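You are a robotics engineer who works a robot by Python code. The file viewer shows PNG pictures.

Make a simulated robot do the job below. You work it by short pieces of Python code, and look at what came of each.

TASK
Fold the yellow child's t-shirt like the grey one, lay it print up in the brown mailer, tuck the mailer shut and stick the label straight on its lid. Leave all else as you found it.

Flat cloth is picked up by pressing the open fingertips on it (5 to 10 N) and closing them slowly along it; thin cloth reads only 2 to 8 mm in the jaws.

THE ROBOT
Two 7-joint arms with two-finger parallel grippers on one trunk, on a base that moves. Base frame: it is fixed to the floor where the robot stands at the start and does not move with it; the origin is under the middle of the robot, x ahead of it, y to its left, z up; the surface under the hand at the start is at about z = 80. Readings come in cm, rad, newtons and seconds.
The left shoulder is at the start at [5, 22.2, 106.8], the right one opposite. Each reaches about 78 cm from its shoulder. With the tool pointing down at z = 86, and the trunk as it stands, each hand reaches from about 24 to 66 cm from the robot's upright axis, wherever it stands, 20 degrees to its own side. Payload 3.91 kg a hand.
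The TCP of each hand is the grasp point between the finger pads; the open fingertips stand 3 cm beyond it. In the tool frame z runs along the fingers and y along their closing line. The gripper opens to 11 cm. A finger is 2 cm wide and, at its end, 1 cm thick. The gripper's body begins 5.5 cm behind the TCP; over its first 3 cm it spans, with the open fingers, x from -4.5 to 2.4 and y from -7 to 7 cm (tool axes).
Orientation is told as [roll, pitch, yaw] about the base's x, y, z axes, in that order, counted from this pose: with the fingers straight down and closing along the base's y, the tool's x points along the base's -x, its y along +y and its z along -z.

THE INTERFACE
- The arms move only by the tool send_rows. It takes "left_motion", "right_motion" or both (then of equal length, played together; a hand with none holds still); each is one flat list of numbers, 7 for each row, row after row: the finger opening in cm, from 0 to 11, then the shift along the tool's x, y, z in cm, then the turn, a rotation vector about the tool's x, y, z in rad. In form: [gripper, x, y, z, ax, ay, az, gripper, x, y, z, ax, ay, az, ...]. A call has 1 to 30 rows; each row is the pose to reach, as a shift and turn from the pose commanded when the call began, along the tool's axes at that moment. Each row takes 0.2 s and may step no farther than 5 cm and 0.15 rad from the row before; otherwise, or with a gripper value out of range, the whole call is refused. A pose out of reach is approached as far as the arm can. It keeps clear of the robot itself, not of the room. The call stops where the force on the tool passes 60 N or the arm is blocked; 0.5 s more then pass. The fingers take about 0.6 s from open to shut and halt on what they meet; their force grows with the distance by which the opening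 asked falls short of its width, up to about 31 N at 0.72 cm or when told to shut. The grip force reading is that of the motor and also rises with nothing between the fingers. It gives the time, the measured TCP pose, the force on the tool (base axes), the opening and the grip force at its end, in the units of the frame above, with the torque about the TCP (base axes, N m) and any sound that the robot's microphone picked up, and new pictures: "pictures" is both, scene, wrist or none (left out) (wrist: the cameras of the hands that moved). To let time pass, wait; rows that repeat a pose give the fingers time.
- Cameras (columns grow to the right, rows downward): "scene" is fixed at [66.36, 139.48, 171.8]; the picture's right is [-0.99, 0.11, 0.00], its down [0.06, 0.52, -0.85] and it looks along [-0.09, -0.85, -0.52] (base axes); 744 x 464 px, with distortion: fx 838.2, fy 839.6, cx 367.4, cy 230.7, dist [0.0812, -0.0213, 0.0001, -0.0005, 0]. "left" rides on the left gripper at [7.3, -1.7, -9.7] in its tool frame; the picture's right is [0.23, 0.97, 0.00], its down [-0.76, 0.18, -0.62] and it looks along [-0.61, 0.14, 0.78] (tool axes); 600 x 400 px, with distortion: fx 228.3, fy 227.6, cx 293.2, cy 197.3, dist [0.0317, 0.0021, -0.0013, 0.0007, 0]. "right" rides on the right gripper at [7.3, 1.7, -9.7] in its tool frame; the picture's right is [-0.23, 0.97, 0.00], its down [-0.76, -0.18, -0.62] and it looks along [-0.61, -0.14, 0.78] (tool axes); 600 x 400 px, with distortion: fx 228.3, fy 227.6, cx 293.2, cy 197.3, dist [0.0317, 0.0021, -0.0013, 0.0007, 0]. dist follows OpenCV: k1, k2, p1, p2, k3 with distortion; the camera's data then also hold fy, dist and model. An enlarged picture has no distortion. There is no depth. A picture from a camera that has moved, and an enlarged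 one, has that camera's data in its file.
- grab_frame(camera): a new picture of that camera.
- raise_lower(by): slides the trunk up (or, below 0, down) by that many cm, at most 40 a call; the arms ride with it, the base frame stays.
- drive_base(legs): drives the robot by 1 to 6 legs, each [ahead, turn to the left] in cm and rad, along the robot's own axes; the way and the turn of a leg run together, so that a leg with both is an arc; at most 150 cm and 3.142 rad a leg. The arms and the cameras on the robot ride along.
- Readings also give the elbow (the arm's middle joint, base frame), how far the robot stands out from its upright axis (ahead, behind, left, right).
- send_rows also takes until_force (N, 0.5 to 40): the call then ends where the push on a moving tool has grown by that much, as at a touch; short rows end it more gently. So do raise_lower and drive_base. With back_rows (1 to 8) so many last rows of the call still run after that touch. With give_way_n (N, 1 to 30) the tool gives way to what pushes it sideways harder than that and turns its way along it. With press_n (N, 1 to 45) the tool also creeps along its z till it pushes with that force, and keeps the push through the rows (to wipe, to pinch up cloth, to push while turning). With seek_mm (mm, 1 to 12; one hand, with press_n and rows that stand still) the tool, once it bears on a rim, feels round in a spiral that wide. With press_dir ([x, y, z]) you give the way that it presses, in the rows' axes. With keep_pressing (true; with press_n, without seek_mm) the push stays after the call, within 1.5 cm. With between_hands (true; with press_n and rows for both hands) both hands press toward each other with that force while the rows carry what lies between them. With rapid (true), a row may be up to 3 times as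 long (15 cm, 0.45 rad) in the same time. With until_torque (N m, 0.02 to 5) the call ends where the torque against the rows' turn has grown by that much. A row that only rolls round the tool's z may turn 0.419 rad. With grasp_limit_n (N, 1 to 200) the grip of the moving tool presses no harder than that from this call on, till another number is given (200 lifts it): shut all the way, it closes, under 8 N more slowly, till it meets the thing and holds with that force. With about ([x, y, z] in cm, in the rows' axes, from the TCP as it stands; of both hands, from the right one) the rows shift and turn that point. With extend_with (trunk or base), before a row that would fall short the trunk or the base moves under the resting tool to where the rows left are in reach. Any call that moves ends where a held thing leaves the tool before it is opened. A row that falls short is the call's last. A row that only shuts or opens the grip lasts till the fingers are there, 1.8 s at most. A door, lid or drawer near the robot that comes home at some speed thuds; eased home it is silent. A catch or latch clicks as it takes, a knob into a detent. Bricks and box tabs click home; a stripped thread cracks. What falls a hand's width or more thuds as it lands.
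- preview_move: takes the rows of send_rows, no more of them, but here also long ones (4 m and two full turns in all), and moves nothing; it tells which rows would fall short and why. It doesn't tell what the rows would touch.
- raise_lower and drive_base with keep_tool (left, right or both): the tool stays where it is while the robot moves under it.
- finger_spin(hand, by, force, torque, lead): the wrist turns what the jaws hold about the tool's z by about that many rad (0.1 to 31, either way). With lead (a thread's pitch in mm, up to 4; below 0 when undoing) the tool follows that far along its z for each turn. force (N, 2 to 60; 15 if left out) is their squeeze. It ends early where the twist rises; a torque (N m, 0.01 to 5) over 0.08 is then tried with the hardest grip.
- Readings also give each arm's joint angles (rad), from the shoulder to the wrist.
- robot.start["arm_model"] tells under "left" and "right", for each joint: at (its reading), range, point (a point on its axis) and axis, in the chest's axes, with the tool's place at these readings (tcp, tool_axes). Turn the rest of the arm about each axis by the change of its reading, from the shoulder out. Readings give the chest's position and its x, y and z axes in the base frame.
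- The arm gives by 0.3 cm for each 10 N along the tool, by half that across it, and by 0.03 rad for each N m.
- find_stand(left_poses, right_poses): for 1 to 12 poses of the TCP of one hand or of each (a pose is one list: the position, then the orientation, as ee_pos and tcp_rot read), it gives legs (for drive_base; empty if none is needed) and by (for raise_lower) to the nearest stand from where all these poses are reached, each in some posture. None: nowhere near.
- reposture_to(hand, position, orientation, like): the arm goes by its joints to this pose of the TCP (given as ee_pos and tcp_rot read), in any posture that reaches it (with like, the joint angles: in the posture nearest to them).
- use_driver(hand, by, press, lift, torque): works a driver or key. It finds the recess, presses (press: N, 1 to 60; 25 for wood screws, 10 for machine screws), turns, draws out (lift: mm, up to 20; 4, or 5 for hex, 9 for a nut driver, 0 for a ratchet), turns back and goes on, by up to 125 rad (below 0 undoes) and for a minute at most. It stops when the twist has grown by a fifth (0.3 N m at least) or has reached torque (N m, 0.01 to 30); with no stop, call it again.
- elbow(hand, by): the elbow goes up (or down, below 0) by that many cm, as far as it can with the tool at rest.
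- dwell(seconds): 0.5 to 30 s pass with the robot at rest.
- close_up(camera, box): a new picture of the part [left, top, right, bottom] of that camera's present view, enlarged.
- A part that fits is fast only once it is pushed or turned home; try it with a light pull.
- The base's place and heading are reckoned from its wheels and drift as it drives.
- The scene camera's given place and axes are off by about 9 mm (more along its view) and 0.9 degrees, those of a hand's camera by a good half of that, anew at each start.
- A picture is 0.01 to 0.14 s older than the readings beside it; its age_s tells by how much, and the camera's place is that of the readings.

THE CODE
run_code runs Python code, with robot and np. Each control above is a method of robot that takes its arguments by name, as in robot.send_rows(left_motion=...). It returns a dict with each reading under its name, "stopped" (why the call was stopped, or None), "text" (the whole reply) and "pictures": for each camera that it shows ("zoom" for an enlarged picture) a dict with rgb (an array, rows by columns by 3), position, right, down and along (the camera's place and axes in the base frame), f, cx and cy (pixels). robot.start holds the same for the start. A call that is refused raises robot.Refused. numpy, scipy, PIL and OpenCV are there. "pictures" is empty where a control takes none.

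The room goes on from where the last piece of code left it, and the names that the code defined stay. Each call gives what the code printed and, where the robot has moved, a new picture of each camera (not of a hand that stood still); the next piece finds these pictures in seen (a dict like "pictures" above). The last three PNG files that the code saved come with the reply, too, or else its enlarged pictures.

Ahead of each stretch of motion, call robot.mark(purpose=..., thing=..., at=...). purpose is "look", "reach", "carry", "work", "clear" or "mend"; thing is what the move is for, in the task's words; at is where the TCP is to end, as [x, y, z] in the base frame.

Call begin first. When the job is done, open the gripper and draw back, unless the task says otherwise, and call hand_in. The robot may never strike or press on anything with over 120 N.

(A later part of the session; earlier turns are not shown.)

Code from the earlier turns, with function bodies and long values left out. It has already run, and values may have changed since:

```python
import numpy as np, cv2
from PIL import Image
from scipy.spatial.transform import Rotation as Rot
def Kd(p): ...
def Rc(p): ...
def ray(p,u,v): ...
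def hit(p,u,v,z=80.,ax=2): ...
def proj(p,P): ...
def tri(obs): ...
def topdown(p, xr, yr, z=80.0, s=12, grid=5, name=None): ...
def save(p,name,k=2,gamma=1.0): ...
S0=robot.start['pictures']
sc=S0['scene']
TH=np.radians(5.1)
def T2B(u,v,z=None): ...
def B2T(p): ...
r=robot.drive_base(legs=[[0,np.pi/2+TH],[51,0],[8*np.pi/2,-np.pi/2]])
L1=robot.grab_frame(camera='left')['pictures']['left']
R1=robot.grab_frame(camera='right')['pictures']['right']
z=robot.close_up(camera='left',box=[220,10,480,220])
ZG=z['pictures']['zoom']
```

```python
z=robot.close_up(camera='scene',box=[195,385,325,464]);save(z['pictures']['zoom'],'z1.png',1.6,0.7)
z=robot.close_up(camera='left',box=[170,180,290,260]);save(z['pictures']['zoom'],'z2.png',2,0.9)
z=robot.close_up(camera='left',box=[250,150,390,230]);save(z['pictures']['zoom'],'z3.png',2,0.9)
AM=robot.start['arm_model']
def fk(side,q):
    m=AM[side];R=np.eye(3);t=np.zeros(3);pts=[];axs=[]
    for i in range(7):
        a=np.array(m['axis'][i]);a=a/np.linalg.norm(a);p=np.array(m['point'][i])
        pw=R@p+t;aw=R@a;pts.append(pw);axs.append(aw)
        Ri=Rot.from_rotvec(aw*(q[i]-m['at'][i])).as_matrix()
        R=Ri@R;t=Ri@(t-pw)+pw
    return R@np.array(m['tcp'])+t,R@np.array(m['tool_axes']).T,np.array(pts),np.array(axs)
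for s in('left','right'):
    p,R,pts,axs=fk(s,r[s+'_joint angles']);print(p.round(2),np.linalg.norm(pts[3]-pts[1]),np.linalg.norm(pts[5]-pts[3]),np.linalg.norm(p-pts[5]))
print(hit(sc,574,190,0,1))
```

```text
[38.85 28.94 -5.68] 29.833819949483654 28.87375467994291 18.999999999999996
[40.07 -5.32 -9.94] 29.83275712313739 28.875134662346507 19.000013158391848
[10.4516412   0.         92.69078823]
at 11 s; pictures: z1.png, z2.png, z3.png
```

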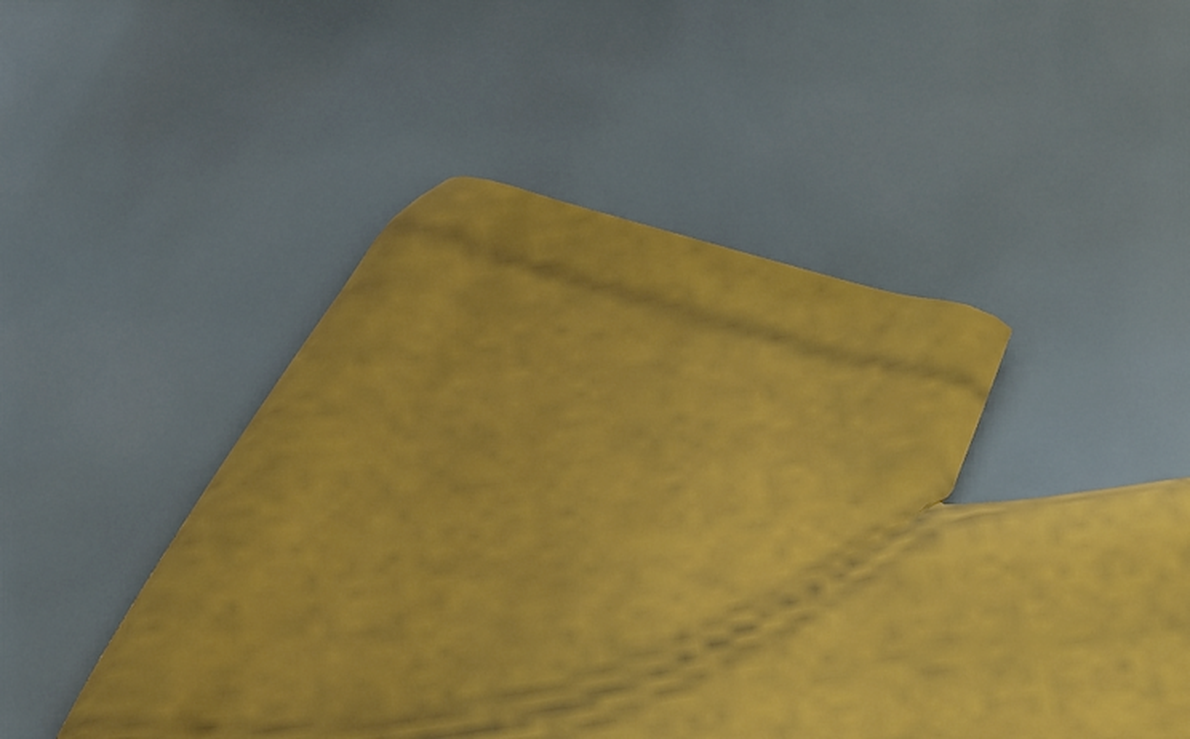

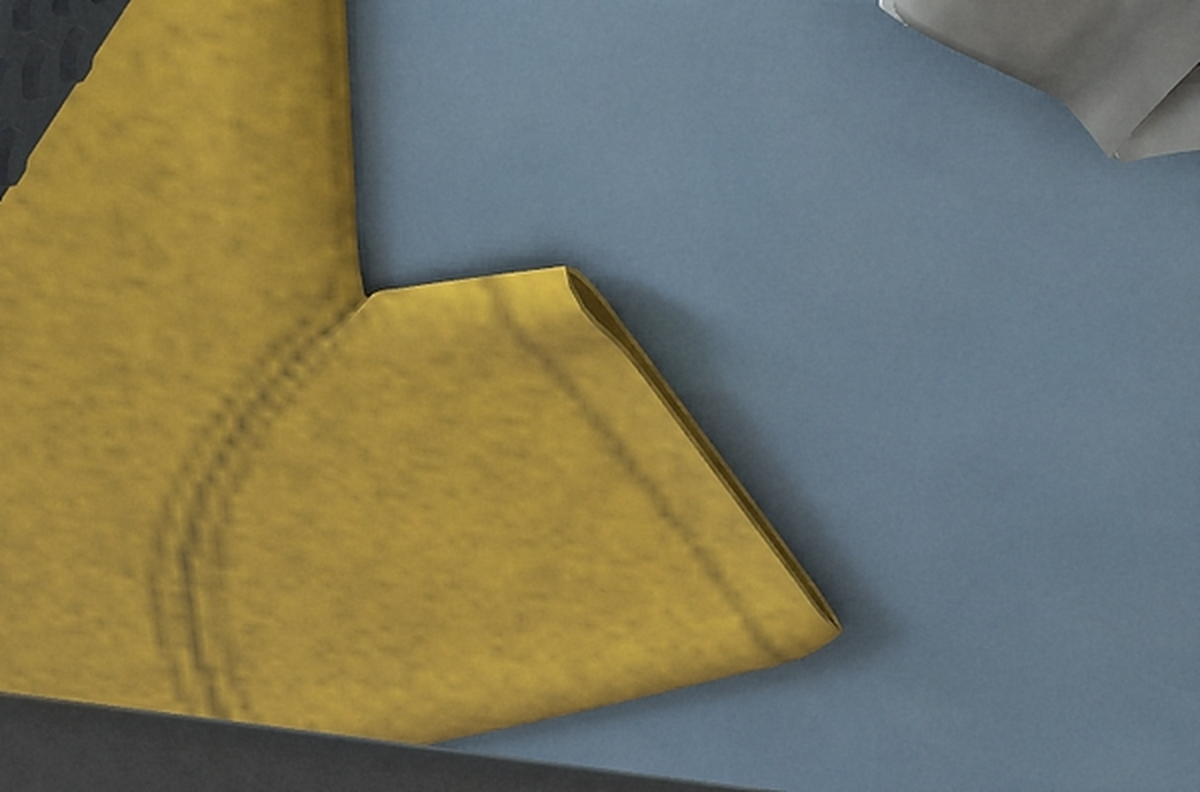

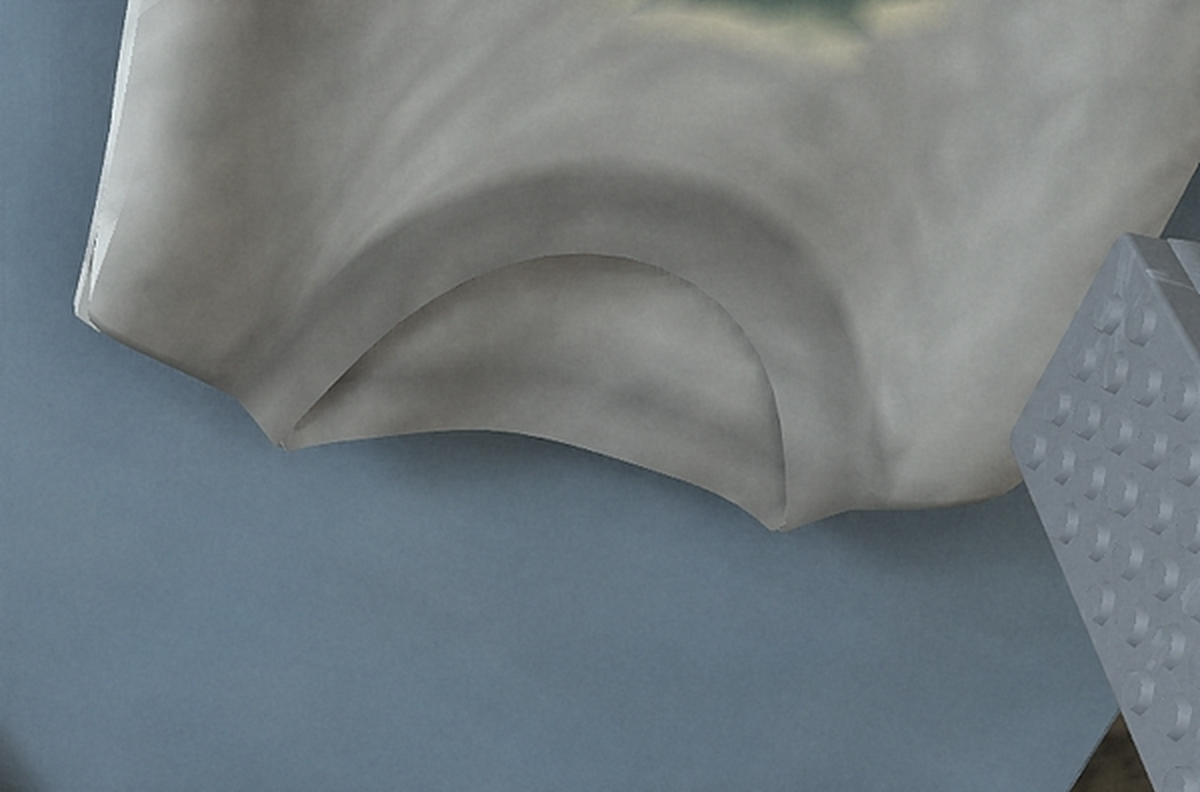

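```python
R0=np.diag([-1.,1,-1])
def rpy2R(a): return Rot.from_euler('xyz',a).as_matrix()@R0
def R2rpy(R): return Rot.from_matrix(R@R0.T).as_euler('xyz')
def Rz(a): return Rot.from_rotvec([0,0,a]).as_matrix()
def Rx(a): return Rot.from_rotvec([a,0,0]).as_matrix()
def Ry(a): return Rot.from_rotvec([0,a,0]).as_matrix()
D=np.radians
def ik(side,p,R,q0,it=60,null=None):
    q=np.array(q0,float);rg=np.array(AM[side]['range'])
    for k in range(it):
        pc,Rc_,pts,axs=fk(side,q)
        e=np.r_[(p-pc)/30,Rot.from_matrix(R@Rc_.T).as_rotvec()]
        if np.linalg.norm(e)<2e-4 and k>3: break
        J=np.vstack([np.cross(axs,pc-pts).T/30,axs.T])
        w=np.ones(7)
        for _ in range(3):
            Jw=J*w;dq=w*(Jw.T@np.linalg.solve(Jw@Jw.T+2e-3*np.eye(6),e))
            bad=((q+dq<rg[:,0]+.02)&(dq<0))|((q+dq>rg[:,1]-.02)&(dq>0))
            if not bad.any(): break
            w[bad]=0
        dq*=min(1,.3/max(1e-9,abs(dq).max()));q=np.clip(q+dq,rg[:,0]+.02,rg[:,1]-.02)
    pc,Rc_,pts,axs=fk(side,q)
    return q,np.linalg.norm(p-pc),np.linalg.norm(Rot.from_matrix(R@Rc_.T).as_rotvec())
def spheres(side,q):
    p,R,pts,axs=fk(side,q);S=[]
    for t in np.linspace(0,1,6): S.append([*(pts[1]*(1-t)+pts[3]*t),5.5])
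    for t in np.linspace(0,1,7): S.append([*(pts[3]*(1-t)+pts[5]*t),4.5])
    for l,rad in [((0,0,-13),4.3),((-1,4,-7.5),3.6),((-1,-4,-7.5),3.6),((7.5,0,-10.5),2.8),((0,0,-2),2),((0,0,1.5),1.8)]: S.append([*(p+R@np.array(l)),rad])
    return np.array(S)
def clear(ql,qr):
    A=spheres('left',ql);B=spheres('right',qr)
    return (np.linalg.norm(A[:,None,:3]-B[None,:,:3],axis=2)-A[:,3,None]-B[None,:,3]).min()
def tipR(yaw,lean_u=0,lean_v=0):
    # lean: direction in which the hand body leans (towards +u / +v), degrees
    return Ry(D(lean_u))@Rx(-D(lean_v))@Rz(D(yaw))@R0
QL=np.array(r['left_joint angles']);QR=np.array(r['right_joint angles'])
def test(seqL,seqR,d,v0=0,head=0,dz=0,ql=None,qr=None):
    ql=QL if ql is None else ql;qr=QR if qr is None else qr;out=[]
    for (tl,Rl),(tr,Rr) in zip(seqL,seqR):
        res=[]
        for s,t,R in(('left',tl,Rl),('right',tr,Rr)):
            tcp=np.array([t[0]+d,t[1]-v0,t[2]+80-106.8-dz])-3*R[:,2]
            q,e,ea=ik(s,Rz(-D(head))@tcp,Rz(-D(head))@R,ql if s=='left' else qr)
            if s=='left': ql=q
            else: qr=q
            res.append(round(e+30*ea,1))
        out.append((res,round(clear(ql,qr),1),ql.round(1),qr.round(1)))
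    return out,ql,qr
for d in (16,18):
  for yl,yr in ((-90,90),(-90,-90)):
    far=[((35,25,15),tipR(yl/2)),((39,23,0),tipR(yl)),((39,9,11),tipR(yl,-10,-10)),((39,-5,2),tipR(yl,-25,-25))]
    near=[((15,0,15),tipR(yr/2)),((9.5,14.8,0),tipR(yr,0,-10)),((9.5,9,5),tipR(yr,0,-25)),((9.5,3,2),tipR(yr,0,-45))]
    o,_,_=test(far,near,d)
    print(d,yl,yr)
    for x in o: print('  ',*x)
```

```text
16 -90 90
   [np.float64(0.0), np.float64(0.0)] 19.7 [-0.9  2.5  0.8  1.4  2.2 -1.4 -0.3] [ 1.9  0.3 -1.6  2.  -1.2  1.5 -2.2]
   [np.float64(11.1), np.float64(0.0)] 12.0 [-0.9  2.5  0.5  1.7  2.2 -0.9 -1. ] [ 1.6 -0.1 -1.8  1.8 -1.6  1.2 -2.7]
   [np.float64(15.8), np.float64(0.0)] 10.7 [-0.9  2.5  1.   1.8  1.8 -1.2 -0.5] [ 1.6  0.2 -1.7  2.2 -1.8  1.  -2.7]
   [np.float64(37.3), np.float64(0.0)] 11.4 [-0.9  2.5  0.9  2.2  1.3 -1.   0.1] [ 1.6  0.7 -2.   2.4 -2.2  0.5 -2.7]
16 -90 -90
   [np.float64(0.0), np.float64(0.0)] 16.9 [-0.9  2.5  0.8  1.4  2.2 -1.4 -0.3] [ 2.1  0.3 -1.7  2.  -1.1  1.4 -0.7]
   [np.float64(11.1), np.float64(0.0)] 13.3 [-0.9  2.5  0.5  1.7  2.2 -0.9 -1. ] [ 1.9 -0.2 -2.   1.8 -1.4  0.9  0.4]
   [np.float64(15.8), np.float64(0.0)] 11.2 [-0.9  2.5  1.   1.8  1.8 -1.2 -0.5] [ 2.   0.1 -2.   2.2 -1.6  0.6  0.5]
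   [np.float64(37.3), np.float64(0.0)] 10.7 [-0.9  2.5  0.9  2.2  1.3 -1.   0.1] [ 1.7  0.6 -2.1  2.4 -2.3  0.4  0.5]
18 -90 90
   [np.float64(17.0), np.float64(0.0)] 18.1 [-0.4  2.3  0.5  1.9  2.1 -1.1 -0.2] [ 1.9  0.3 -1.6  1.9 -1.2  1.6 -2.3]
   [np.float64(27.3), np.float64(0.0)] 11.7 [-0.4  2.3  0.2  2.   2.  -0.8 -1. ] [ 1.6 -0.1 -1.8  1.8 -1.6  1.2 -2.8]
   [np.float64(32.5), np.float64(0.0)] 11.2 [-0.4  2.3  0.6  2.2  1.7 -0.9 -0.5] [ 1.6  0.3 -1.7  2.1 -1.7  1.  -2.8]
   [np.float64(50.4), np.float64(0.0)] 21.7 [-0.4  2.3  0.7  2.2  1.7 -1.  -0.5] [ 1.5  0.7 -1.9  2.4 -2.   0.6 -3. ]
18 -90 -90
   [np.float64(17.0), np.float64(0.0)] 18.0 [-0.4  2.3  0.5  1.9  2.1 -1.1 -0.2] [ 2.1  0.3 -1.7  1.9 -1.1  1.4 -0.8]
   [np.float64(27.3), np.float64(0.0)] 8.1 [-0.4  2.3  0.2  2.   2.  -0.8 -1. ] [ 1.9 -0.2 -2.   1.8 -1.4  0.9  0.3]
   [np.float64(32.5), np.float64(0.0)] 7.1 [-0.4  2.3  0.6  2.2  1.7 -0.9 -0.5] [ 2.   0.2 -2.   2.1 -1.6  0.7  0.4]
   [np.float64(50.4), np.float64(0.0)] 18.1 [-0.4  2.3  0.7  2.2  1.7 -1.  -0.5] [ 1.8  0.6 -2.2  2.4 -2.2  0.3  0.5]
at 11 s; pictures: none, as the robot has not moved
```

```python
def rv(a,t):
    K=np.array([[0,-a[2],a[1]],[a[2],0,-a[0]],[-a[1],a[0],0]]);return np.eye(3)+np.sin(t)*K+(1-np.cos(t))*K@K
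def un(v): v=np.array(v,float);return v/np.linalg.norm(v)
def cr(a,b): return np.array([a[1]*b[2]-a[2]*b[1],a[2]*b[0]-a[0]*b[2],a[0]*b[1]-a[1]*b[0]])
def sp1(a,p,q):
    p=p-a*(a@p);q=q-a*(a@q);return np.arctan2(a@cr(p,q),p@q)
def dec3(R,a1,a2,a3):
    q=R@a3;p=a3;c=a1@a2
    al=(c*(a2@p)-a1@q)/(c*c-1);be=(c*(a1@q)-a2@p)/(c*c-1);n=cr(a1,a2)
    g2=(1-al*al-be*be-2*al*be*c)/(n@n);out=[]
    g=np.sqrt(max(g2,0))
    for s in(1,-1):
        z=al*a1+be*a2+s*g*n;t2=sp1(a2,p,z);t1=sp1(a1,z,q)
        M=(rv(a1,t1)@rv(a2,t2)).T@R;t3=sp1(a3,a2,M@a2);out.append((t1,t2,t3))
    return out
ARM={}
for s in('left','right'):
    m=AM[s];A=[un(a) for a in m['axis']];P=np.array(m['point']);Rt=np.array(m['tool_axes']).T;u_,_,v_=np.linalg.svd(Rt);Rt=u_@v_
    at=np.array(m['at']);rg=np.array(m['range']);q4=np.linspace(rg[3,0],rg[3,1],400)
    dist=np.array([np.linalg.norm(P[3]+rv(A[3],q-at[3])@(P[5]-P[3])-P[1]) for q in q4]);i0=dist.argmax()
    ARM[s]=dict(A=A,P=P,Rt=Rt,at=at,rg=rg,q4=q4[i0:],dist=dist[i0:])
def ikall(side,p,R,n=36,marg=.03):
    m=ARM[side];A,P,at,rg=m['A'],m['P'],m['at'],m['rg'];W=p-19*R[:,2];d=W-P[1];L=np.linalg.norm(d)
    if L>m['dist'][0] or L<m['dist'][-1]: return np.zeros((0,7))
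    q4=np.interp(L,m['dist'][::-1],m['q4'][::-1]);R4=rv(A[3],q4-at[3]);w=un(P[3]+R4@(P[5]-P[3])-P[1]);d=d/L
    c=cr(w,d);Rb=rv(un(c),np.arctan2(np.linalg.norm(c),w@d)) if np.linalg.norm(c)>1e-9 else np.eye(3);out=[]
    def wrap(q,i): 
        mid=rg[i].mean(1);return (q-mid+np.pi)%(2*np.pi)-np.pi+mid
    for sw in np.arange(n)*2*np.pi/n:
        Rs=rv(d,sw)@Rb
        S=[wrap(np.array(t)+at[:3],[0,1,2]) for t in dec3(Rs,*A[:3])];S=[q for q in S if ((q>rg[:3,0]+marg)&(q<rg[:3,1]-marg)).all()]
        if not S: continue
        Wr=[wrap(np.array(t)+at[4:],[4,5,6]) for t in dec3((Rs@R4).T@R@m['Rt'].T,*A[4:])];Wr=[q for q in Wr if ((q>rg[4:,0]+marg)&(q<rg[4:,1]-marg)).all()]
        out+=[np.r_[a,q4,b] for a in S for b in Wr]
    return np.array(out).reshape(-1,7)
print(ARM['left']['dist'][[0,-1]])
np.set_printoptions(suppress=True,linewidth=160)
def chestpose(t,R,d,v0=0,head=0,dz=0):
    tcp=np.array([t[0]+d,t[1]-v0,t[2]+80-106.8-dz])-3*R[:,2];return Rz(-D(head))@tcp,Rz(-D(head))@R
for t,R in [((39,23,0),tipR(-90)),((39,-5,2),tipR(-90,-25,-25))]:
    Q=ikall('left',*chestpose(t,R,17));print(t)
    for q in Q: print(q.round(2),fk('left',q)[2][3].round(0))
```

```text
[58.70754491 21.91970601]
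(39, 23, 0)
[ 1.76  0.52 -2.11  1.16  1.92 -1.24 -1.03] [31. 35.  4.]
[ 1.76  0.52 -2.11  1.16 -1.23  1.24  2.11] [31. 35.  4.]
[ 1.84  0.46 -2.3   1.16  2.08 -1.15 -1.08] [32. 34.  6.]
[ 1.84  0.46 -2.3   1.16 -1.06  1.15  2.07] [32. 34.  6.]
[ 1.91  0.39 -2.48  1.16  2.25 -1.07 -1.14] [32. 32.  8.]
[ 1.91  0.39 -2.48  1.16 -0.89  1.07  2.  ] [32. 32.  8.]
[ 1.05 -0.36  0.68  1.16 -0.81 -1.9  -2.  ] [ 30.  13. -13.]
[ 1.05 -0.36  0.68  1.16  2.34  1.9   1.14] [ 30.  13. -13.]
[ 0.99 -0.29  0.51  1.16 -0.63 -1.96 -1.92] [ 30.  15. -14.]
[ 0.99 -0.29  0.51  1.16  2.51  1.96  1.22] [ 30.  15. -14.]
[ 1.    0.34 -0.55  1.16  0.69 -1.94 -1.22] [ 30.  31. -14.]
[ 1.    0.34 -0.55  1.16 -2.45  1.94  1.92] [ 30.  31. -14.]
[ 1.06  0.42 -0.72  1.16  0.86 -1.88 -1.15] [ 30.  33. -12.]
[ 1.06  0.42 -0.72  1.16 -2.28  1.88  1.99] [ 30.  33. -12.]
[ 1.14  0.48 -0.9   1.16  1.02 -1.8  -1.09] [ 30.  35. -10.]
[ 1.14  0.48 -0.9   1.16 -2.12  1.8   2.05] [ 30.  35. -10.]
[ 1.23  0.53 -1.09  1.16  1.18 -1.71 -1.04] [30. 36. -8.]
[ 1.23  0.53 -1.09  1.16 -1.96  1.71  2.1 ] [30. 36. -8.]
[ 1.33  0.57 -1.29  1.16  1.33 -1.62 -1.01] [31. 37. -6.]
[ 1.33  0.57 -1.29  1.16 -1.82  1.62  2.13] [31. 37. -6.]
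[ 1.44  0.58 -1.5   1.16  1.47 -1.52 -1.  ] [31. 37. -3.]
[ 1.44  0.58 -1.5   1.16 -1.67  1.52  2.14] [31. 37. -3.]
[ 1.55  0.58 -1.71  1.16  1.62 -1.43 -1.  ] [31. 37. -1.]
[ 1.55  0.58 -1.71  1.16 -1.53  1.43  2.15] [31. 37. -1.]
[ 1.66  0.56 -1.91  1.16  1.76 -1.33 -1.01] [31. 36.  2.]
[ 1.66  0.56 -1.91  1.16 -1.38  1.33  2.13] [31. 36.  2.]
(39, -5, 2)
[ 1.38 -0.37 -1.49  0.69  0.76 -1.71 -0.45] [32. 10. -5.]
[ 1.38 -0.37 -1.49  0.69 -2.38  1.71  2.69] [32. 10. -5.]
[ 1.44 -0.37 -1.63  0.69  0.93 -1.67 -0.41] [32. 10. -4.]
[ 1.44 -0.37 -1.63  0.69 -2.21  1.67  2.73] [32. 10. -4.]
at 11 s; pictures: none, as the robot has not moved
```

```python
def nat(side,p,R,wr=None,n=36):
    Q=ikall(side,p,R,n)
    if len(Q)==0: return Q
    Q=Q[(Q[:,0]>0.3)&(Q[:,2]<-0.6)]
    if wr is not None: Q=Q[np.sign(Q[:,5])==wr]
    return Q
def margin(side,q): rg=ARM[side]['rg'];return np.minimum(q-rg[:,0],rg[:,1]-q).min(-1)
def evalseq(seqL,seqR,d,v0=0,head=0,dz=0,wl=-1,wr=1,verbose=False):
    res=[]
    for (tl,Rl),(tr,Rr) in zip(seqL,seqR):
        A=nat('left',*chestpose(tl,Rl,d,v0,head,dz),wl);B=nat('right',*chestpose(tr,Rr,d,v0,head,dz),wr)
        if len(A)==0 or len(B)==0: res.append(f'({len(A)},{len(B)})');continue
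        a=A[margin('left',A).argmax()];b=B[margin('right',B).argmax()]
        res.append(f"[c{clear(a,b):.0f} m{margin('left',a):.2f} {margin('right',b):.2f}]")
        if verbose: print(a.round(2),b.round(2),fk('left',a)[2][3].round(0),fk('right',b)[2][3].round(0))
    return ' '.join(res)
for d in (16,18):
 for dz in (0,6):
  for head in (-10,0,10):
   for yr in (90,-90):
    yl=-90
    far=[((39,23,0),tipR(yl)),((39,9,11),tipR(yl,-15,0)),((39,-5,2),tipR(yl,-25,0))]
    near=[((9.5,14.8,0),tipR(yr,0,0)),((9.5,9,5),tipR(yr,0,-20)),((9.5,3,2),tipR(yr,0,-35))]
    print(d,dz,head,yr,evalseq(far,near,d,0,head,dz))
```

```text
16 0 -10 90 (8,0) [c12 m0.63 0.14] [c11 m0.68 0.25]
16 0 -10 -90 (8,0) [c10 m0.63 0.44] [c10 m0.68 0.25]
16 0 0 90 [c8 m0.64 0.16] [c12 m0.67 0.31] [c10 m0.45 0.11]
16 0 0 -90 [c8 m0.64 0.16] [c12 m0.67 0.36] [c10 m0.45 0.11]
16 0 10 90 [c7 m0.65 0.33] [c12 m0.54 0.23] (11,0)
16 0 10 -90 [c7 m0.65 0.33] [c12 m0.54 0.23] (11,0)
16 6 -10 90 (8,0) [c12 m0.70 0.21] [c11 m0.68 0.33]
16 6 -10 -90 (8,0) [c13 m0.70 0.45] [c10 m0.68 0.33]
16 6 0 90 [c9 m0.69 0.16] [c12 m0.73 0.39] [c10 m0.43 0.20]
16 6 0 -90 [c9 m0.69 0.17] [c13 m0.73 0.39] [c10 m0.43 0.20]
16 6 10 90 [c8 m0.65 0.30] [c12 m0.55 0.27] [c9 m0.17 0.07]
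16 6 10 -90 [c8 m0.65 0.34] [c12 m0.55 0.27] [c8 m0.17 0.07]
18 0 -10 90 (8,0) [c12 m0.63 0.12] [c11 m0.66 0.22]
18 0 -10 -90 (8,0) [c11 m0.63 0.44] [c10 m0.66 0.32]
18 0 0 90 [c8 m0.66 0.14] [c12 m0.67 0.22] [c9 m0.42 0.18]
18 0 0 -90 [c8 m0.66 0.17] [c12 m0.67 0.42] [c9 m0.42 0.18]
18 0 10 90 [c6 m0.57 0.28] [c12 m0.49 0.28] [c8 m0.13 0.04]
18 0 10 -90 [c6 m0.57 0.35] [c10 m0.49 0.28] [c7 m0.13 0.04]
18 6 -10 90 (9,0) [c12 m0.70 0.10] [c11 m0.66 0.37]
18 6 -10 -90 (9,0) [c13 m0.70 0.45] [c10 m0.66 0.39]
18 6 0 90 [c9 m0.72 0.12] [c12 m0.74 0.34] [c9 m0.40 0.26]
18 6 0 -90 [c9 m0.72 0.18] [c13 m0.74 0.45] [c9 m0.40 0.26]
18 6 10 90 [c5 m0.54 0.28] [c12 m0.50 0.31] [c8 m0.11 0.13]
18 6 10 -90 [c5 m0.54 0.36] [c11 m0.50 0.31] [c7 m0.11 0.13]
at 11 s; pictures: none, as the robot has not moved
```

```python
def pose(r,s): return np.array(r[s+'_ee_pos'],float),rpy2R(r[s+'_tcp_rot'])
def draw(p,pts,name,k=2,lines=(),box=None,gamma=1):
    a=cv2.resize(np.ascontiguousarray(p['rgb']),None,fx=k,fy=k,interpolation=cv2.INTER_CUBIC)
    if gamma!=1: a=(255*(a/255.)**gamma).astype(np.uint8)
    for P in pts:
        u,v=(proj(p,P)[0]+.5)*k-.5
        if abs(u)<1e4: cv2.circle(a,(int(round(u)),int(round(v))),3,(255,0,0),1)
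    for A,B in lines:
        uv=(proj(p,np.linspace(A,B,20))+.5)*k-.5;uv=uv[abs(uv).max(1)<9e3]
        if len(uv)>1: cv2.polylines(a,[np.round(uv).astype(np.int32)],False,(0,255,0),1)
    if box is not None: a=a[int(box[1]*k):int(box[3]*k),int(box[0]*k):int(box[2]*k)]
    Image.fromarray(a).save(name)
for s,P_ in(('left',L1),('right',R1)):
    p,R=pose(r,s)
    pts=[p+R@np.array([x,y,z]) for x in(-1,1) for y in(-5.5,5.5) for z in(3,0)]+[p+R@np.array([x,y,3]) for x in(-1,1) for y in(-6.5,6.5)]
    draw(P_,pts,f'cal_{s}.png',3.5,box=(100,80,500,280))
for n,P_,u,v in [('hemR',R1,191,73),('hemL',L1,196,22),('pitR',R1,269,241),('pitL',L1,206,210),('slvL_low',L1,227,207),('slvL_tip',L1,254.5,243),('sideL',R1,565,2),('tblcorner',L1,506,32),('tbl',R1,0,59),('tbl',R1,165,0)]:
    print(n,B2T(hit(P_,u,v,80.4)).round(1))
print(B2T(r['robot x, y, heading'][:2]))
```

```text
hemR [46.  42.1 80.4]
hemL [46.9 74.3 80.4]
pitR [72.6 41.3 80.4]
pitL [73.8 74.2 80.4]
slvL_low [72.3 77.8 80.4]
slvL_tip [81.1 83.5 80.4]
sideL [49.9 75.3 80.4]
tblcorner [ 41.6 106.4  80.4]
tbl [40.8 25.3 80.4]
tbl [40.6 43.  80.4]
[11.55699704 58.17295179]
at 11 s; pictures: cal_left.png, cal_right.png
```

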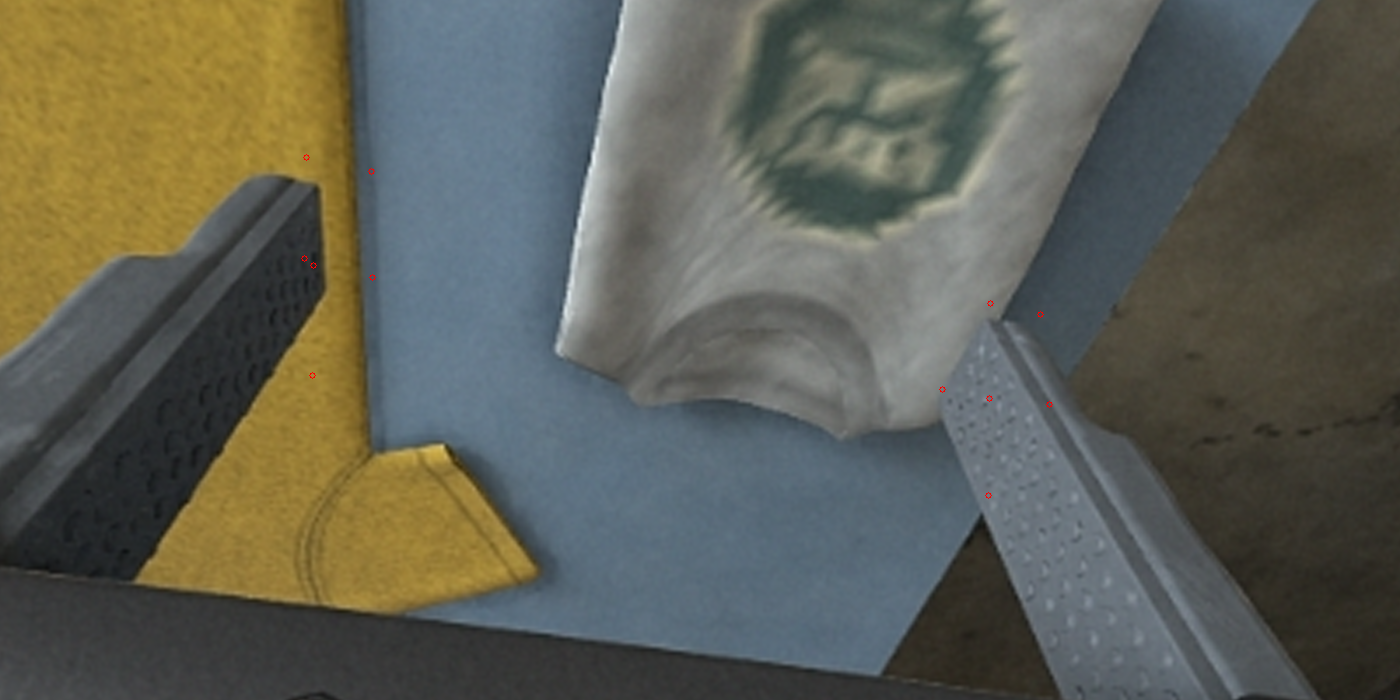

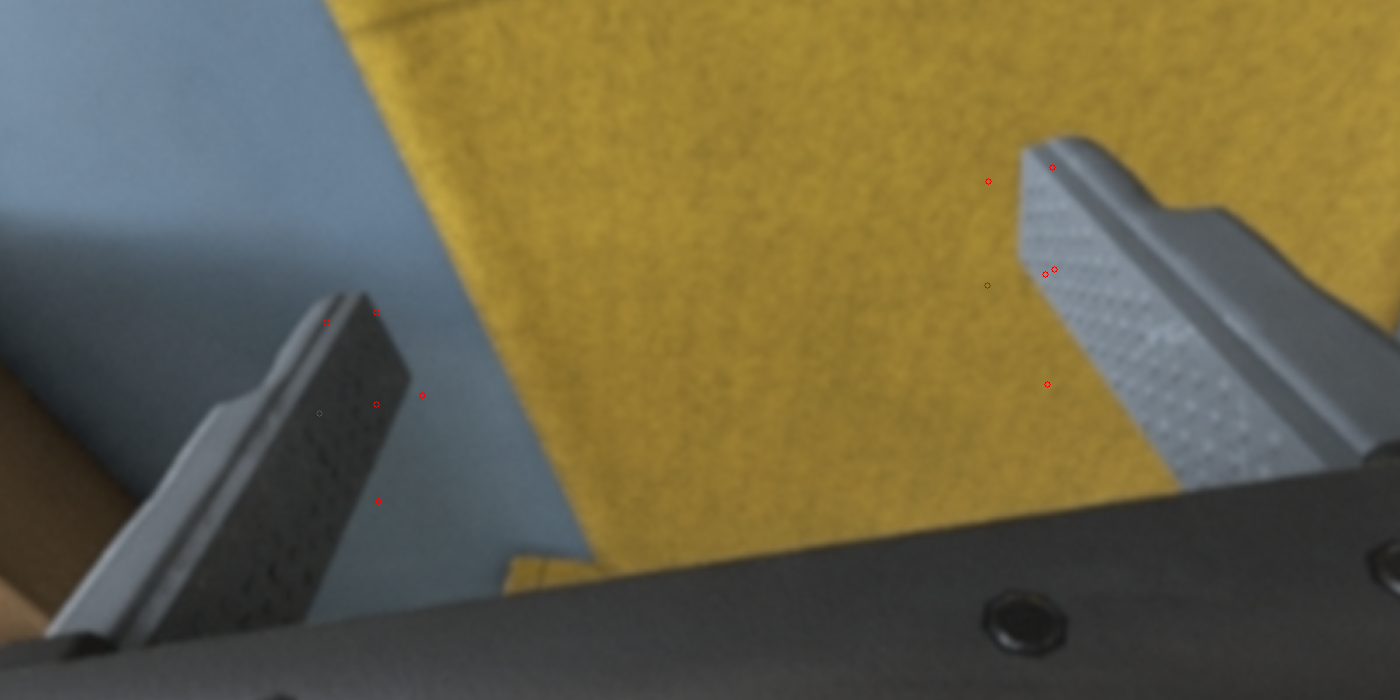

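```python
VIEWS=[('left',r,L1,0),('right',r,R1,0)]
robot.mark(purpose='reach',thing="yellow child's t-shirt",at=list(T2B(23.5+38.9,58.2+28.9,107.2)))
r=robot.drive_base(legs=[[12,0.033]]);print(r['stopped'],r['robot x, y, heading'])
r=robot.raise_lower(by=6);print(r['text'])
def shot(s):
    g=robot.grab_frame(camera=s);return g['pictures'][s]
L2=shot('left');R2=shot('right')
def tdT(p,ur,vr,z=80.,s=12,grid=5,name=None):
    q=dict(p);M=Rz(-TH)
    for k in('position','right','down','along'): q[k]=M@np.array(p[k],float)
    return topdown(q,ur,vr,z,s,grid,name)
tdT(L2,(35,100),(25,110),80.4,14,name='td_left.png');tdT(R2,(35,100),(15,100),80.4,14,name='td_right.png')
```

```text
None [18.17, 60.19, 0.097]
t: 13.9
left_ee_pos: [54.21, 92.0, 107.11]
left_tcp_rot: [0.0, 0.0, 0.091]
left_contact_force: [1.1, -0.7, -0.4]
left_wrist_torque: [-0.24, 0.14, 0.14]
left_opening: 11.01
left_grasp_force: 0.1
left_joint angles: [-0.436, 2.26, 0.571, 1.916, 2.164, -1.395, 0.635]
left_elbow: [28.9, 105.4, 130.1]
right_ee_pos: [58.48, 58.03, 102.82]
right_tcp_rot: [0.0, 0.0, 0.089]
right_contact_force: [1.9, 0.0, 1.3]
right_wrist_torque: [-0.14, 0.15, 0.02]
right_opening: 11.01
right_grasp_force: 0.1
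right_joint angles: [1.929, 0.429, -1.698, 1.782, -1.248, 1.529, -1.815]
right_elbow: [52.1, 29.89, 122.4]
trunk travel left (down, up): [-37.0, 11.2]
robot x, y, heading: [18.22, 60.2, 0.097]
stands out: [44.0, 29.0, 52.0, 38.0]
chest position: [18.12, 59.73, 112.85]
chest axes: [[0.9959, 0.09, -0.0001], [-0.09, 0.9959, -0.0001], [0.0001, 0.0001, 1.0]]
at 14 s; pictures: scene, right, left, td_left.png, td_right.png
```

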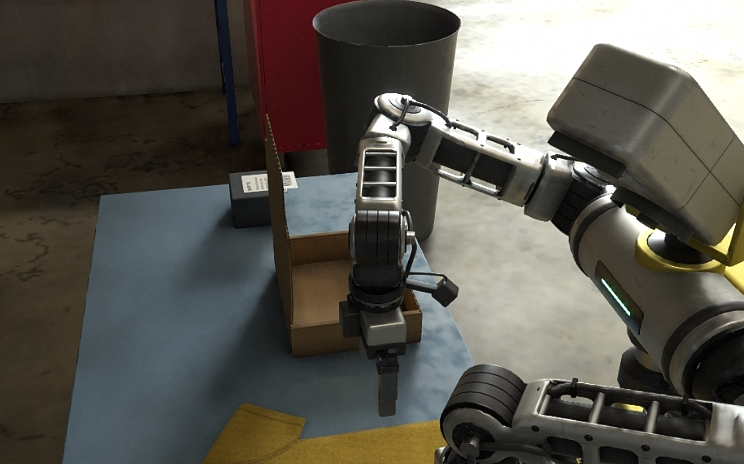

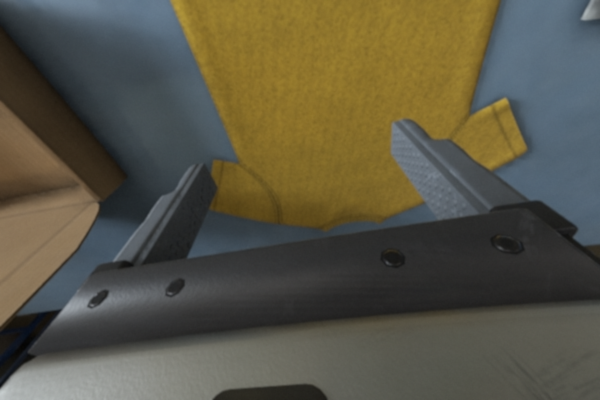

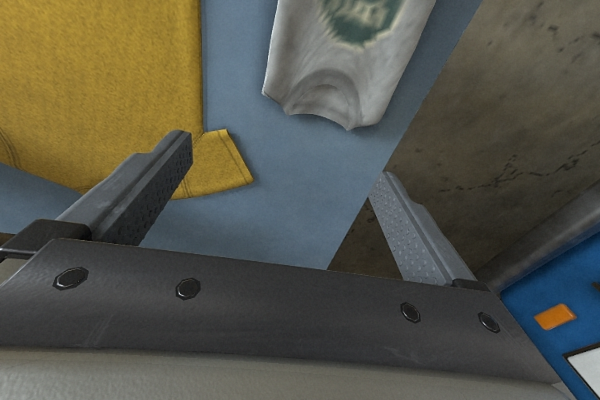

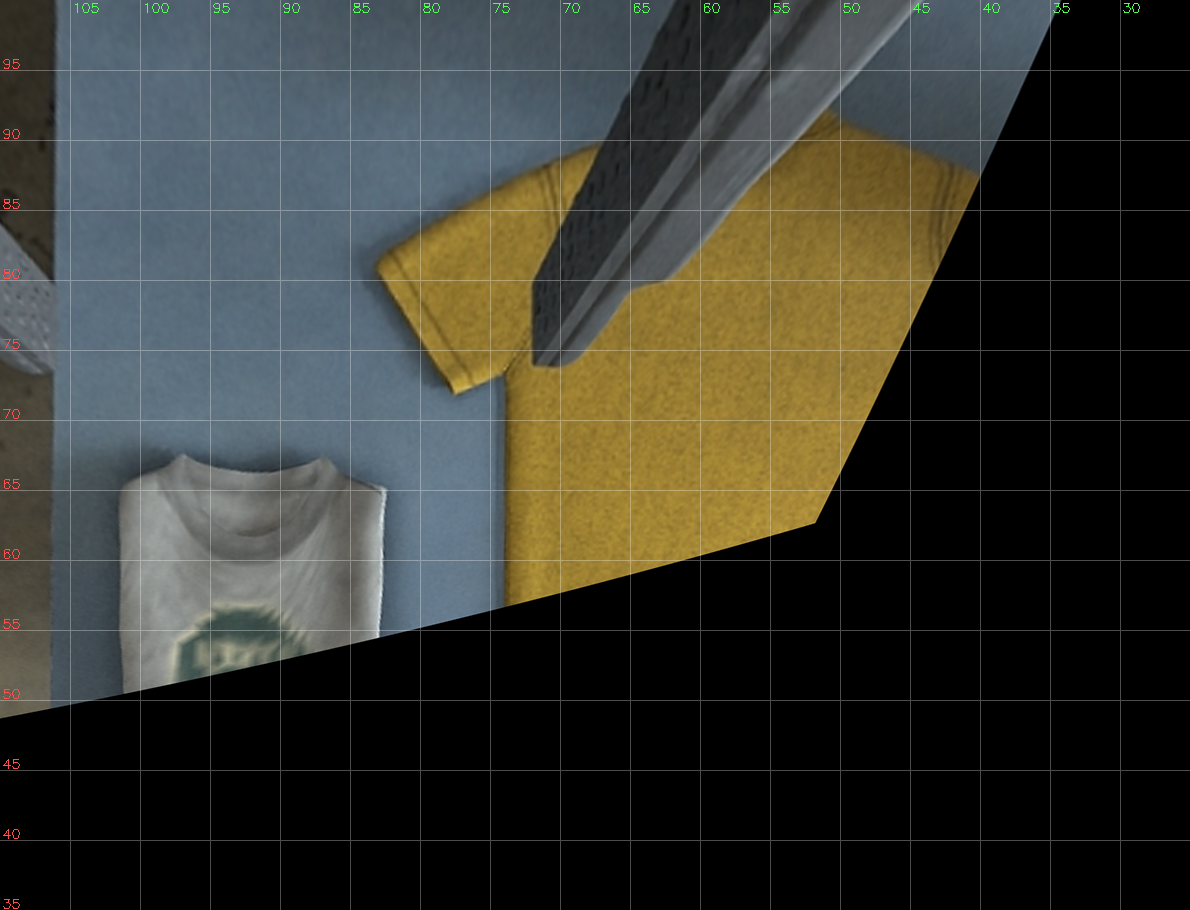

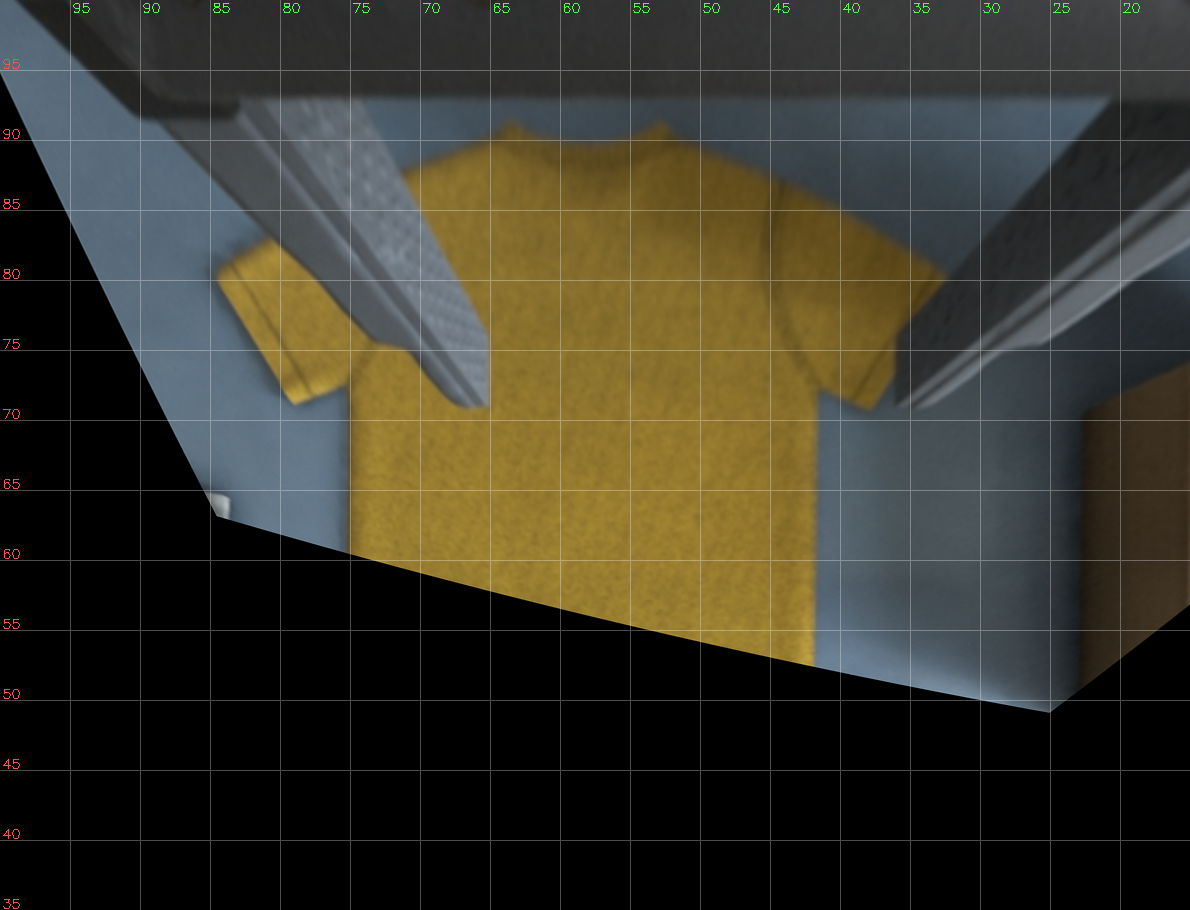

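```python
from scipy.optimize import least_squares
CAL={'left':np.zeros(6),'right':np.zeros(6),'scene':np.zeros(6)}
def fix(p,side,c=None):
    c=CAL[side] if c is None else c;R=Rc(p);q=dict(p)
    q['position']=np.array(p['position'],float)+R.T@c[:3];Rn=Rot.from_rotvec(c[3:]).as_matrix().T@R
    q['right'],q['down'],q['along']=Rn;return q
r2=r;r1=VIEWS[0][1]
def c35(u,v): return (100+(u+.5)/3.5-.5,80+(v+.5)/3.5-.5)
FING=[('left',L1,r1,11.01,[((1,-1),c35(318,185)),((-1,-1),c35(324,297)),((1,1),c35(990,321)),((-1,1),c35(940,400))]),
      ('right',R1,r1,11.01,[((1,-1),c35(364,291)),((-1,-1),c35(411,377)),((1,1),c35(1022,149)),((-1,1),c35(1019,258))])]
def tdpix(p,ur,vr,z,s,c,r_):
    return proj(p,T2B(ur[1]-(r_+.5)/s,vr[1]-(c+.5)/s,z))[0]
fl=lambda c,r_:tdpix(L2,(35,100),(25,110),80.4,14,c,r_);fr=lambda c,r_:tdpix(R2,(35,100),(15,100),80.4,14,c,r_)
PTS=[ (80.5,.3,[('left',L2,fl(376,264)),('right',R2,fr(216,274))]),
      (80.5,.3,[('left',L2,fl(455,394)),('right',R2,fr(293,404))]),
      (80.5,.3,[('left',L2,fl(505,372)),('right',R2,fr(349,383))]),
      (80.5,.3,[('left',L2,fl(827,108)),('right',R2,fr(662,121))]),
      (82.,1.,[('left',L2,fl(386,488)),('right',R2,fr(229,496))])]
def calres(x):
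    c={'left':x[:6],'right':x[6:12]};gap,tz,hw=x[12:15];res=[]
    for s,P_,rr,op,obs in FING:
        p,R=pose(rr,s);q=fix(P_,s,c[s])
        for (a,b),uv in obs: res+=list((proj(q,p+R@np.array([a*hw,b*(op+gap)/2,tz]))[0]-uv)/1.0)
    for i,(z0,sz,obs) in enumerate(PTS):
        X=x[15+3*i:18+3*i];res.append((X[2]-z0)/sz)
        for s,P_,uv in obs: res+=list((proj(fix(P_,s,c[s]),X)[0]-uv)/1.0)
    for s in c: res+=list(c[s][:3]/.35)+list(c[s][3:]/.006)
    res+=[gap/.7,(tz-3)/.2,(hw-1)/.2];return np.array(res)
def calibrate():
    x0=np.r_[np.zeros(12),0,3,1,np.concatenate([hit(o[0][1],*o[0][2],z) for z,_,o in PTS])]
    so=least_squares(calres,x0,x_scale=np.r_[[1,1,1,.02,.02,.02]*2,np.ones(len(x0)-12)]);x=so.x
    CAL['left'],CAL['right']=x[:6],x[6:12];print(x[:6].round(3),x[6:12].round(3),x[12:15].round(2),'rms',np.sqrt((so.fun**2).mean()).round(2));return so
so=calibrate()
for i in range(len(PTS)): print(B2T(so.x[15+3*i:18+3*i]).round(2))
for n,s,P_,uv in [('hemR','right',R1,(191,73)),('hemL','left',L1,(196,22)),('pitR','right',R2,fr(818,388)),('slvR_tip','right',R2,fr(947,277)),('slvR_low','right',R2,fr(868,409)),('colL','right',R2,fr(513,121)),('colR','right',R2,fr(662,121)),('sideR','right',R2,fr(815,660)),('sideL','left',L2,fl(506,600)),('tbl','right',R1,(165,0))]:
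    print(n,B2T(hit(fix(P_,s),*uv,80.4)).round(1))
print(B2T(r['chest position']))
```

```text
[ 0.315 -0.374  0.315 -0.003  0.005  0.007] [-0.057  0.41   0.296  0.002 -0.005 -0.003] [0.54 2.99 1.  ] rms 0.58
[80.45 83.73 80.64]
[71.26 78.27 80.75]
[72.94 74.6  80.43]
[91.19 52.28 80.62]
[64.84 82.98 80.56]
hemR [46.4 41.8 80.4]
hemL [46.7 75.  80.4]
pitR [72.6 41.2 80.4]
slvR_tip [80.6 31.9 80.4]
slvR_low [71.1 37.6 80.4]
colL [91.6 62.9 80.4]
colR [91.6 52.3 80.4]
sideR [53.2 41.4 80.4]
sideL [56.9 74.6 80.4]
tbl [41.  42.6 80.4]
[ 23.35792046  57.88276818 112.85      ]
at 14 s; pictures: none, as the robot has not moved
```

```python
from scipy.interpolate import PchipInterpolator
from scipy.spatial.transform import RotationSpline, Slerp
ST={'r':r}
def cur(s): return pose(ST['r'],s)
def TP(tip,yaw=0,lu=0,lv=0,R=None,back=3.):
    "pose of the TCP (base frame) from the fingertip's place in the table frame"
    R=Rz(TH)@(tipR(yaw,lu,lv) if R is None else R);return T2B(tip[0],tip[1],tip[2])-back*R[:,2],R
def tipT(s,rr=None):
    p,R=pose(ST['r'] if rr is None else rr,s);return B2T(p+3*R[:,2])
GR={'left':11.,'right':11.}
def sample(s,wps,ts,n,ease=True,start=None):
    "wps: [(pose,opening)...] at fractions ts (last=1); smooth path of the fingertip"
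    p0,Ra=cur(s) if start is None else start
    P=np.array([p0+3*Ra[:,2]]+[w[0][0]+3*w[0][1][:,2] for w in wps]);Rs=[Ra]+[w[0][1] for w in wps];G=[GR[s]]+[w[1] for w in wps];T=np.r_[0,ts]
    rvs=[np.zeros(3)]
    for R in Rs[1:]:
        v=Rot.from_matrix(Ra.T@R).as_rotvec();a=np.linalg.norm(v)
        if a>1e-6:
            v2=v*(a-2*np.pi)/a
            if np.linalg.norm(v2-rvs[-1])<np.linalg.norm(v-rvs[-1]): v=v2
        rvs.append(v)
    t=np.arange(1,n+1)/n
    if ease: t=.55*t+.45*(1-np.cos(np.pi*t))/2
    Pi=PchipInterpolator(T,P)(t);Vi=PchipInterpolator(T,np.array(rvs))(t);Gi=np.interp(t,T,G);out=[]
    for p,v,g in zip(Pi,Vi,Gi):
        R=Ra@Rot.from_rotvec(v).as_matrix();out.append((p-3*R[:,2],R,g))
    return out
def torows(s,S):
    p0,Ra=cur(s);rows=[]
    for p,R,g in S: rows+=[float(np.clip(g,0,11)),*map(float,Ra.T@(p-p0)),*map(float,Rot.from_matrix(Ra.T@R).as_rotvec())]
    return rows
def steps(s,S):
    p,R=cur(s);a=b=0
    for q,Q,g in S: a=max(a,np.linalg.norm(q-p));b=max(b,Rot.from_matrix(R.T@Q).magnitude());p,R=q,Q
    return a,b
def plan(step=3.5,rot=.13,ts=None,n=None,ease=True,**H):
    for m in ([n] if n else range(1,91)):
        S={s:sample(s,w,(ts[s] if isinstance(ts,dict) else ts) if ts is not None else np.arange(1,len(w)+1)/len(w),m,ease) for s,w in H.items()}
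        if n or all(steps(s,S[s])[0]<=step and steps(s,S[s])[1]<=rot for s in S): return S
    raise Exception('too long')
def brief(rr=None,sides=('left','right')):
    rr=ST['r'] if rr is None else rr
    print('t',rr['t'],'stopped:',rr['stopped'],'chest z',rr['chest position'][2])
    for s in sides:
        p,R=pose(rr,s);print(' ',s,'tip',tipT(s,rr).round(2),'rpy',np.degrees(R2rpy(Rz(-TH)@R)).round(1),'F',rr[s+'_contact_force'],'open',rr[s+'_opening'],'grip',rr[s+'_grasp_force'],'q',np.round(rr[s+'_joint angles'],2))
    known=('t:','left_','right_','trunk travel','robot x','stands out','chest ')
    ex=[l for l in rr['text'].split('\n') if not l.startswith(known)]
    if ex: print('  >>',' | '.join(ex))
def run(S,quiet=False,**kw):
    n=len(next(iter(S.values())));k=int(np.ceil(n/30));m=int(np.ceil(n/k))
    for i in range(0,n,m):
        rr=robot.send_rows(**{s+'_motion':torows(s,S[s][i:i+m]) for s in S},**kw);ST['r']=rr
        for s in S: GR[s]=S[s][i:i+m][-1][2]
        if rr['stopped']: break
    if not quiet: brief(sides=tuple(S))
    return rr
def prev(S):
    n=len(next(iter(S.values())));idx=np.unique(np.linspace(0,n-1,min(n,30)).round().astype(int))
    g=robot.preview_move(**{s+'_motion':torows(s,[S[s][i] for i in idx]) for s in S});print(len(idx),'rows:',g['text']);return g
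def upd(rr): ST['r']=rr;brief();return rr
S=plan(right=[(TP((50.5,73.2,86),90),4.5),(TP((50.5,73.2,80),90),4.5),(TP((50.5,67.5,85),90,0,-18),4.5),(TP((50.5,61.8,82),90,0,-33),4.5)],ts=[.55,.65,.85,1])
prev(S)
S=plan(right=[(TP((50.5,73.2,86),-90),4.5),(TP((50.5,73.2,80),-90),4.5),(TP((50.5,67.5,85),-90,0,-18),4.5),(TP((50.5,61.8,82),-90,0,-33),4.5)],ts=[.55,.65,.85,1])
prev(S)
S=plan(left=[(TP((78.3,80.3,88),-60),4.5),(TP((78.3,80.3,80),-60),4.5),(TP((78.3,67,91),-80,-12,0),4.5),(TP((78.3,54,82),-100,-25,0),4.5)],ts=[.45,.55,.8,1])
prev(S)
```

```text
30 rows: every row is in reach
30 rows: every row is in reach
30 rows: left hand would fall short: row 11, 12, 13, 14, 15, 16, 17, 18, 19, 20, 21, 22, 23, 24, 25, 26, 27, 28, 29, 30 (row 11: joint 1, 2 at its end (1 is at the shoulder); short by 0.4 cm and 0.017 rad; the last pose is in reach with the trunk moved by 5.0 cm; with extend_with the robot looks for a place from which the rows are in reach)
at 14 s; pictures: scene
```

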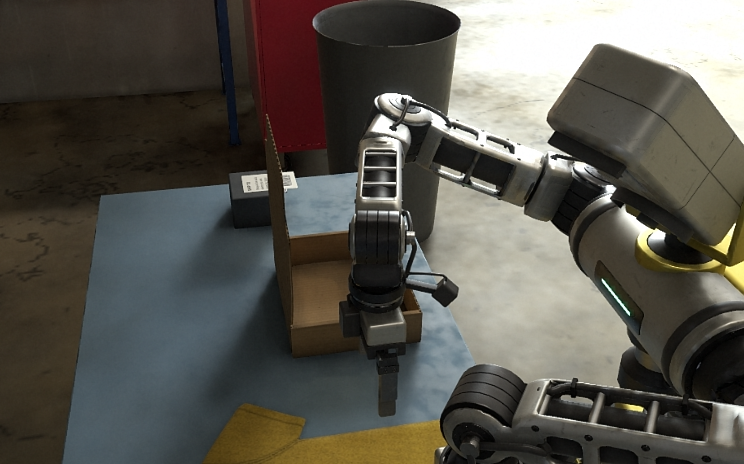

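```python
def tochest(p,R):
    C=np.array(ST['r']['chest axes']);return C@(p-np.array(ST['r']['chest position'])),C@R
p,R=TP((77,80.3,93),-55)
Q=nat('left',*tochest(p,R),-1,72);q=Q[margin('left',Q).argmax()];print(q.round(2),margin('left',q))
robot.mark(purpose='reach',thing="yellow t-shirt, left sleeve",at=list(p))
rr=robot.reposture_to(hand='left',position=list(p),orientation=list(R2rpy(R)),like=list(q));upd(rr)
```

```text
[ 1.86  0.61 -1.99  1.32  1.87 -1.4  -0.32] 0.5764507633388236
t 18.8 stopped: None chest z 112.82
  left tip [77.1  80.29 92.97] rpy [ -0.2  -0.2 -55. ] F [2.3, 0.6, 0.1] open 11.01 grip 0.0 q [ 1.87  0.6  -2.    1.31  1.88 -1.39 -0.34]
  right tip [63.41 52.61 99.85] rpy [ 0.  -0.1 -0. ] F [0.3, -1.1, 1.2] open 11.01 grip 0.1 q [ 1.93  0.43 -1.7   1.78 -1.25  1.53 -1.82]
at 19 s; pictures: scene, left
```

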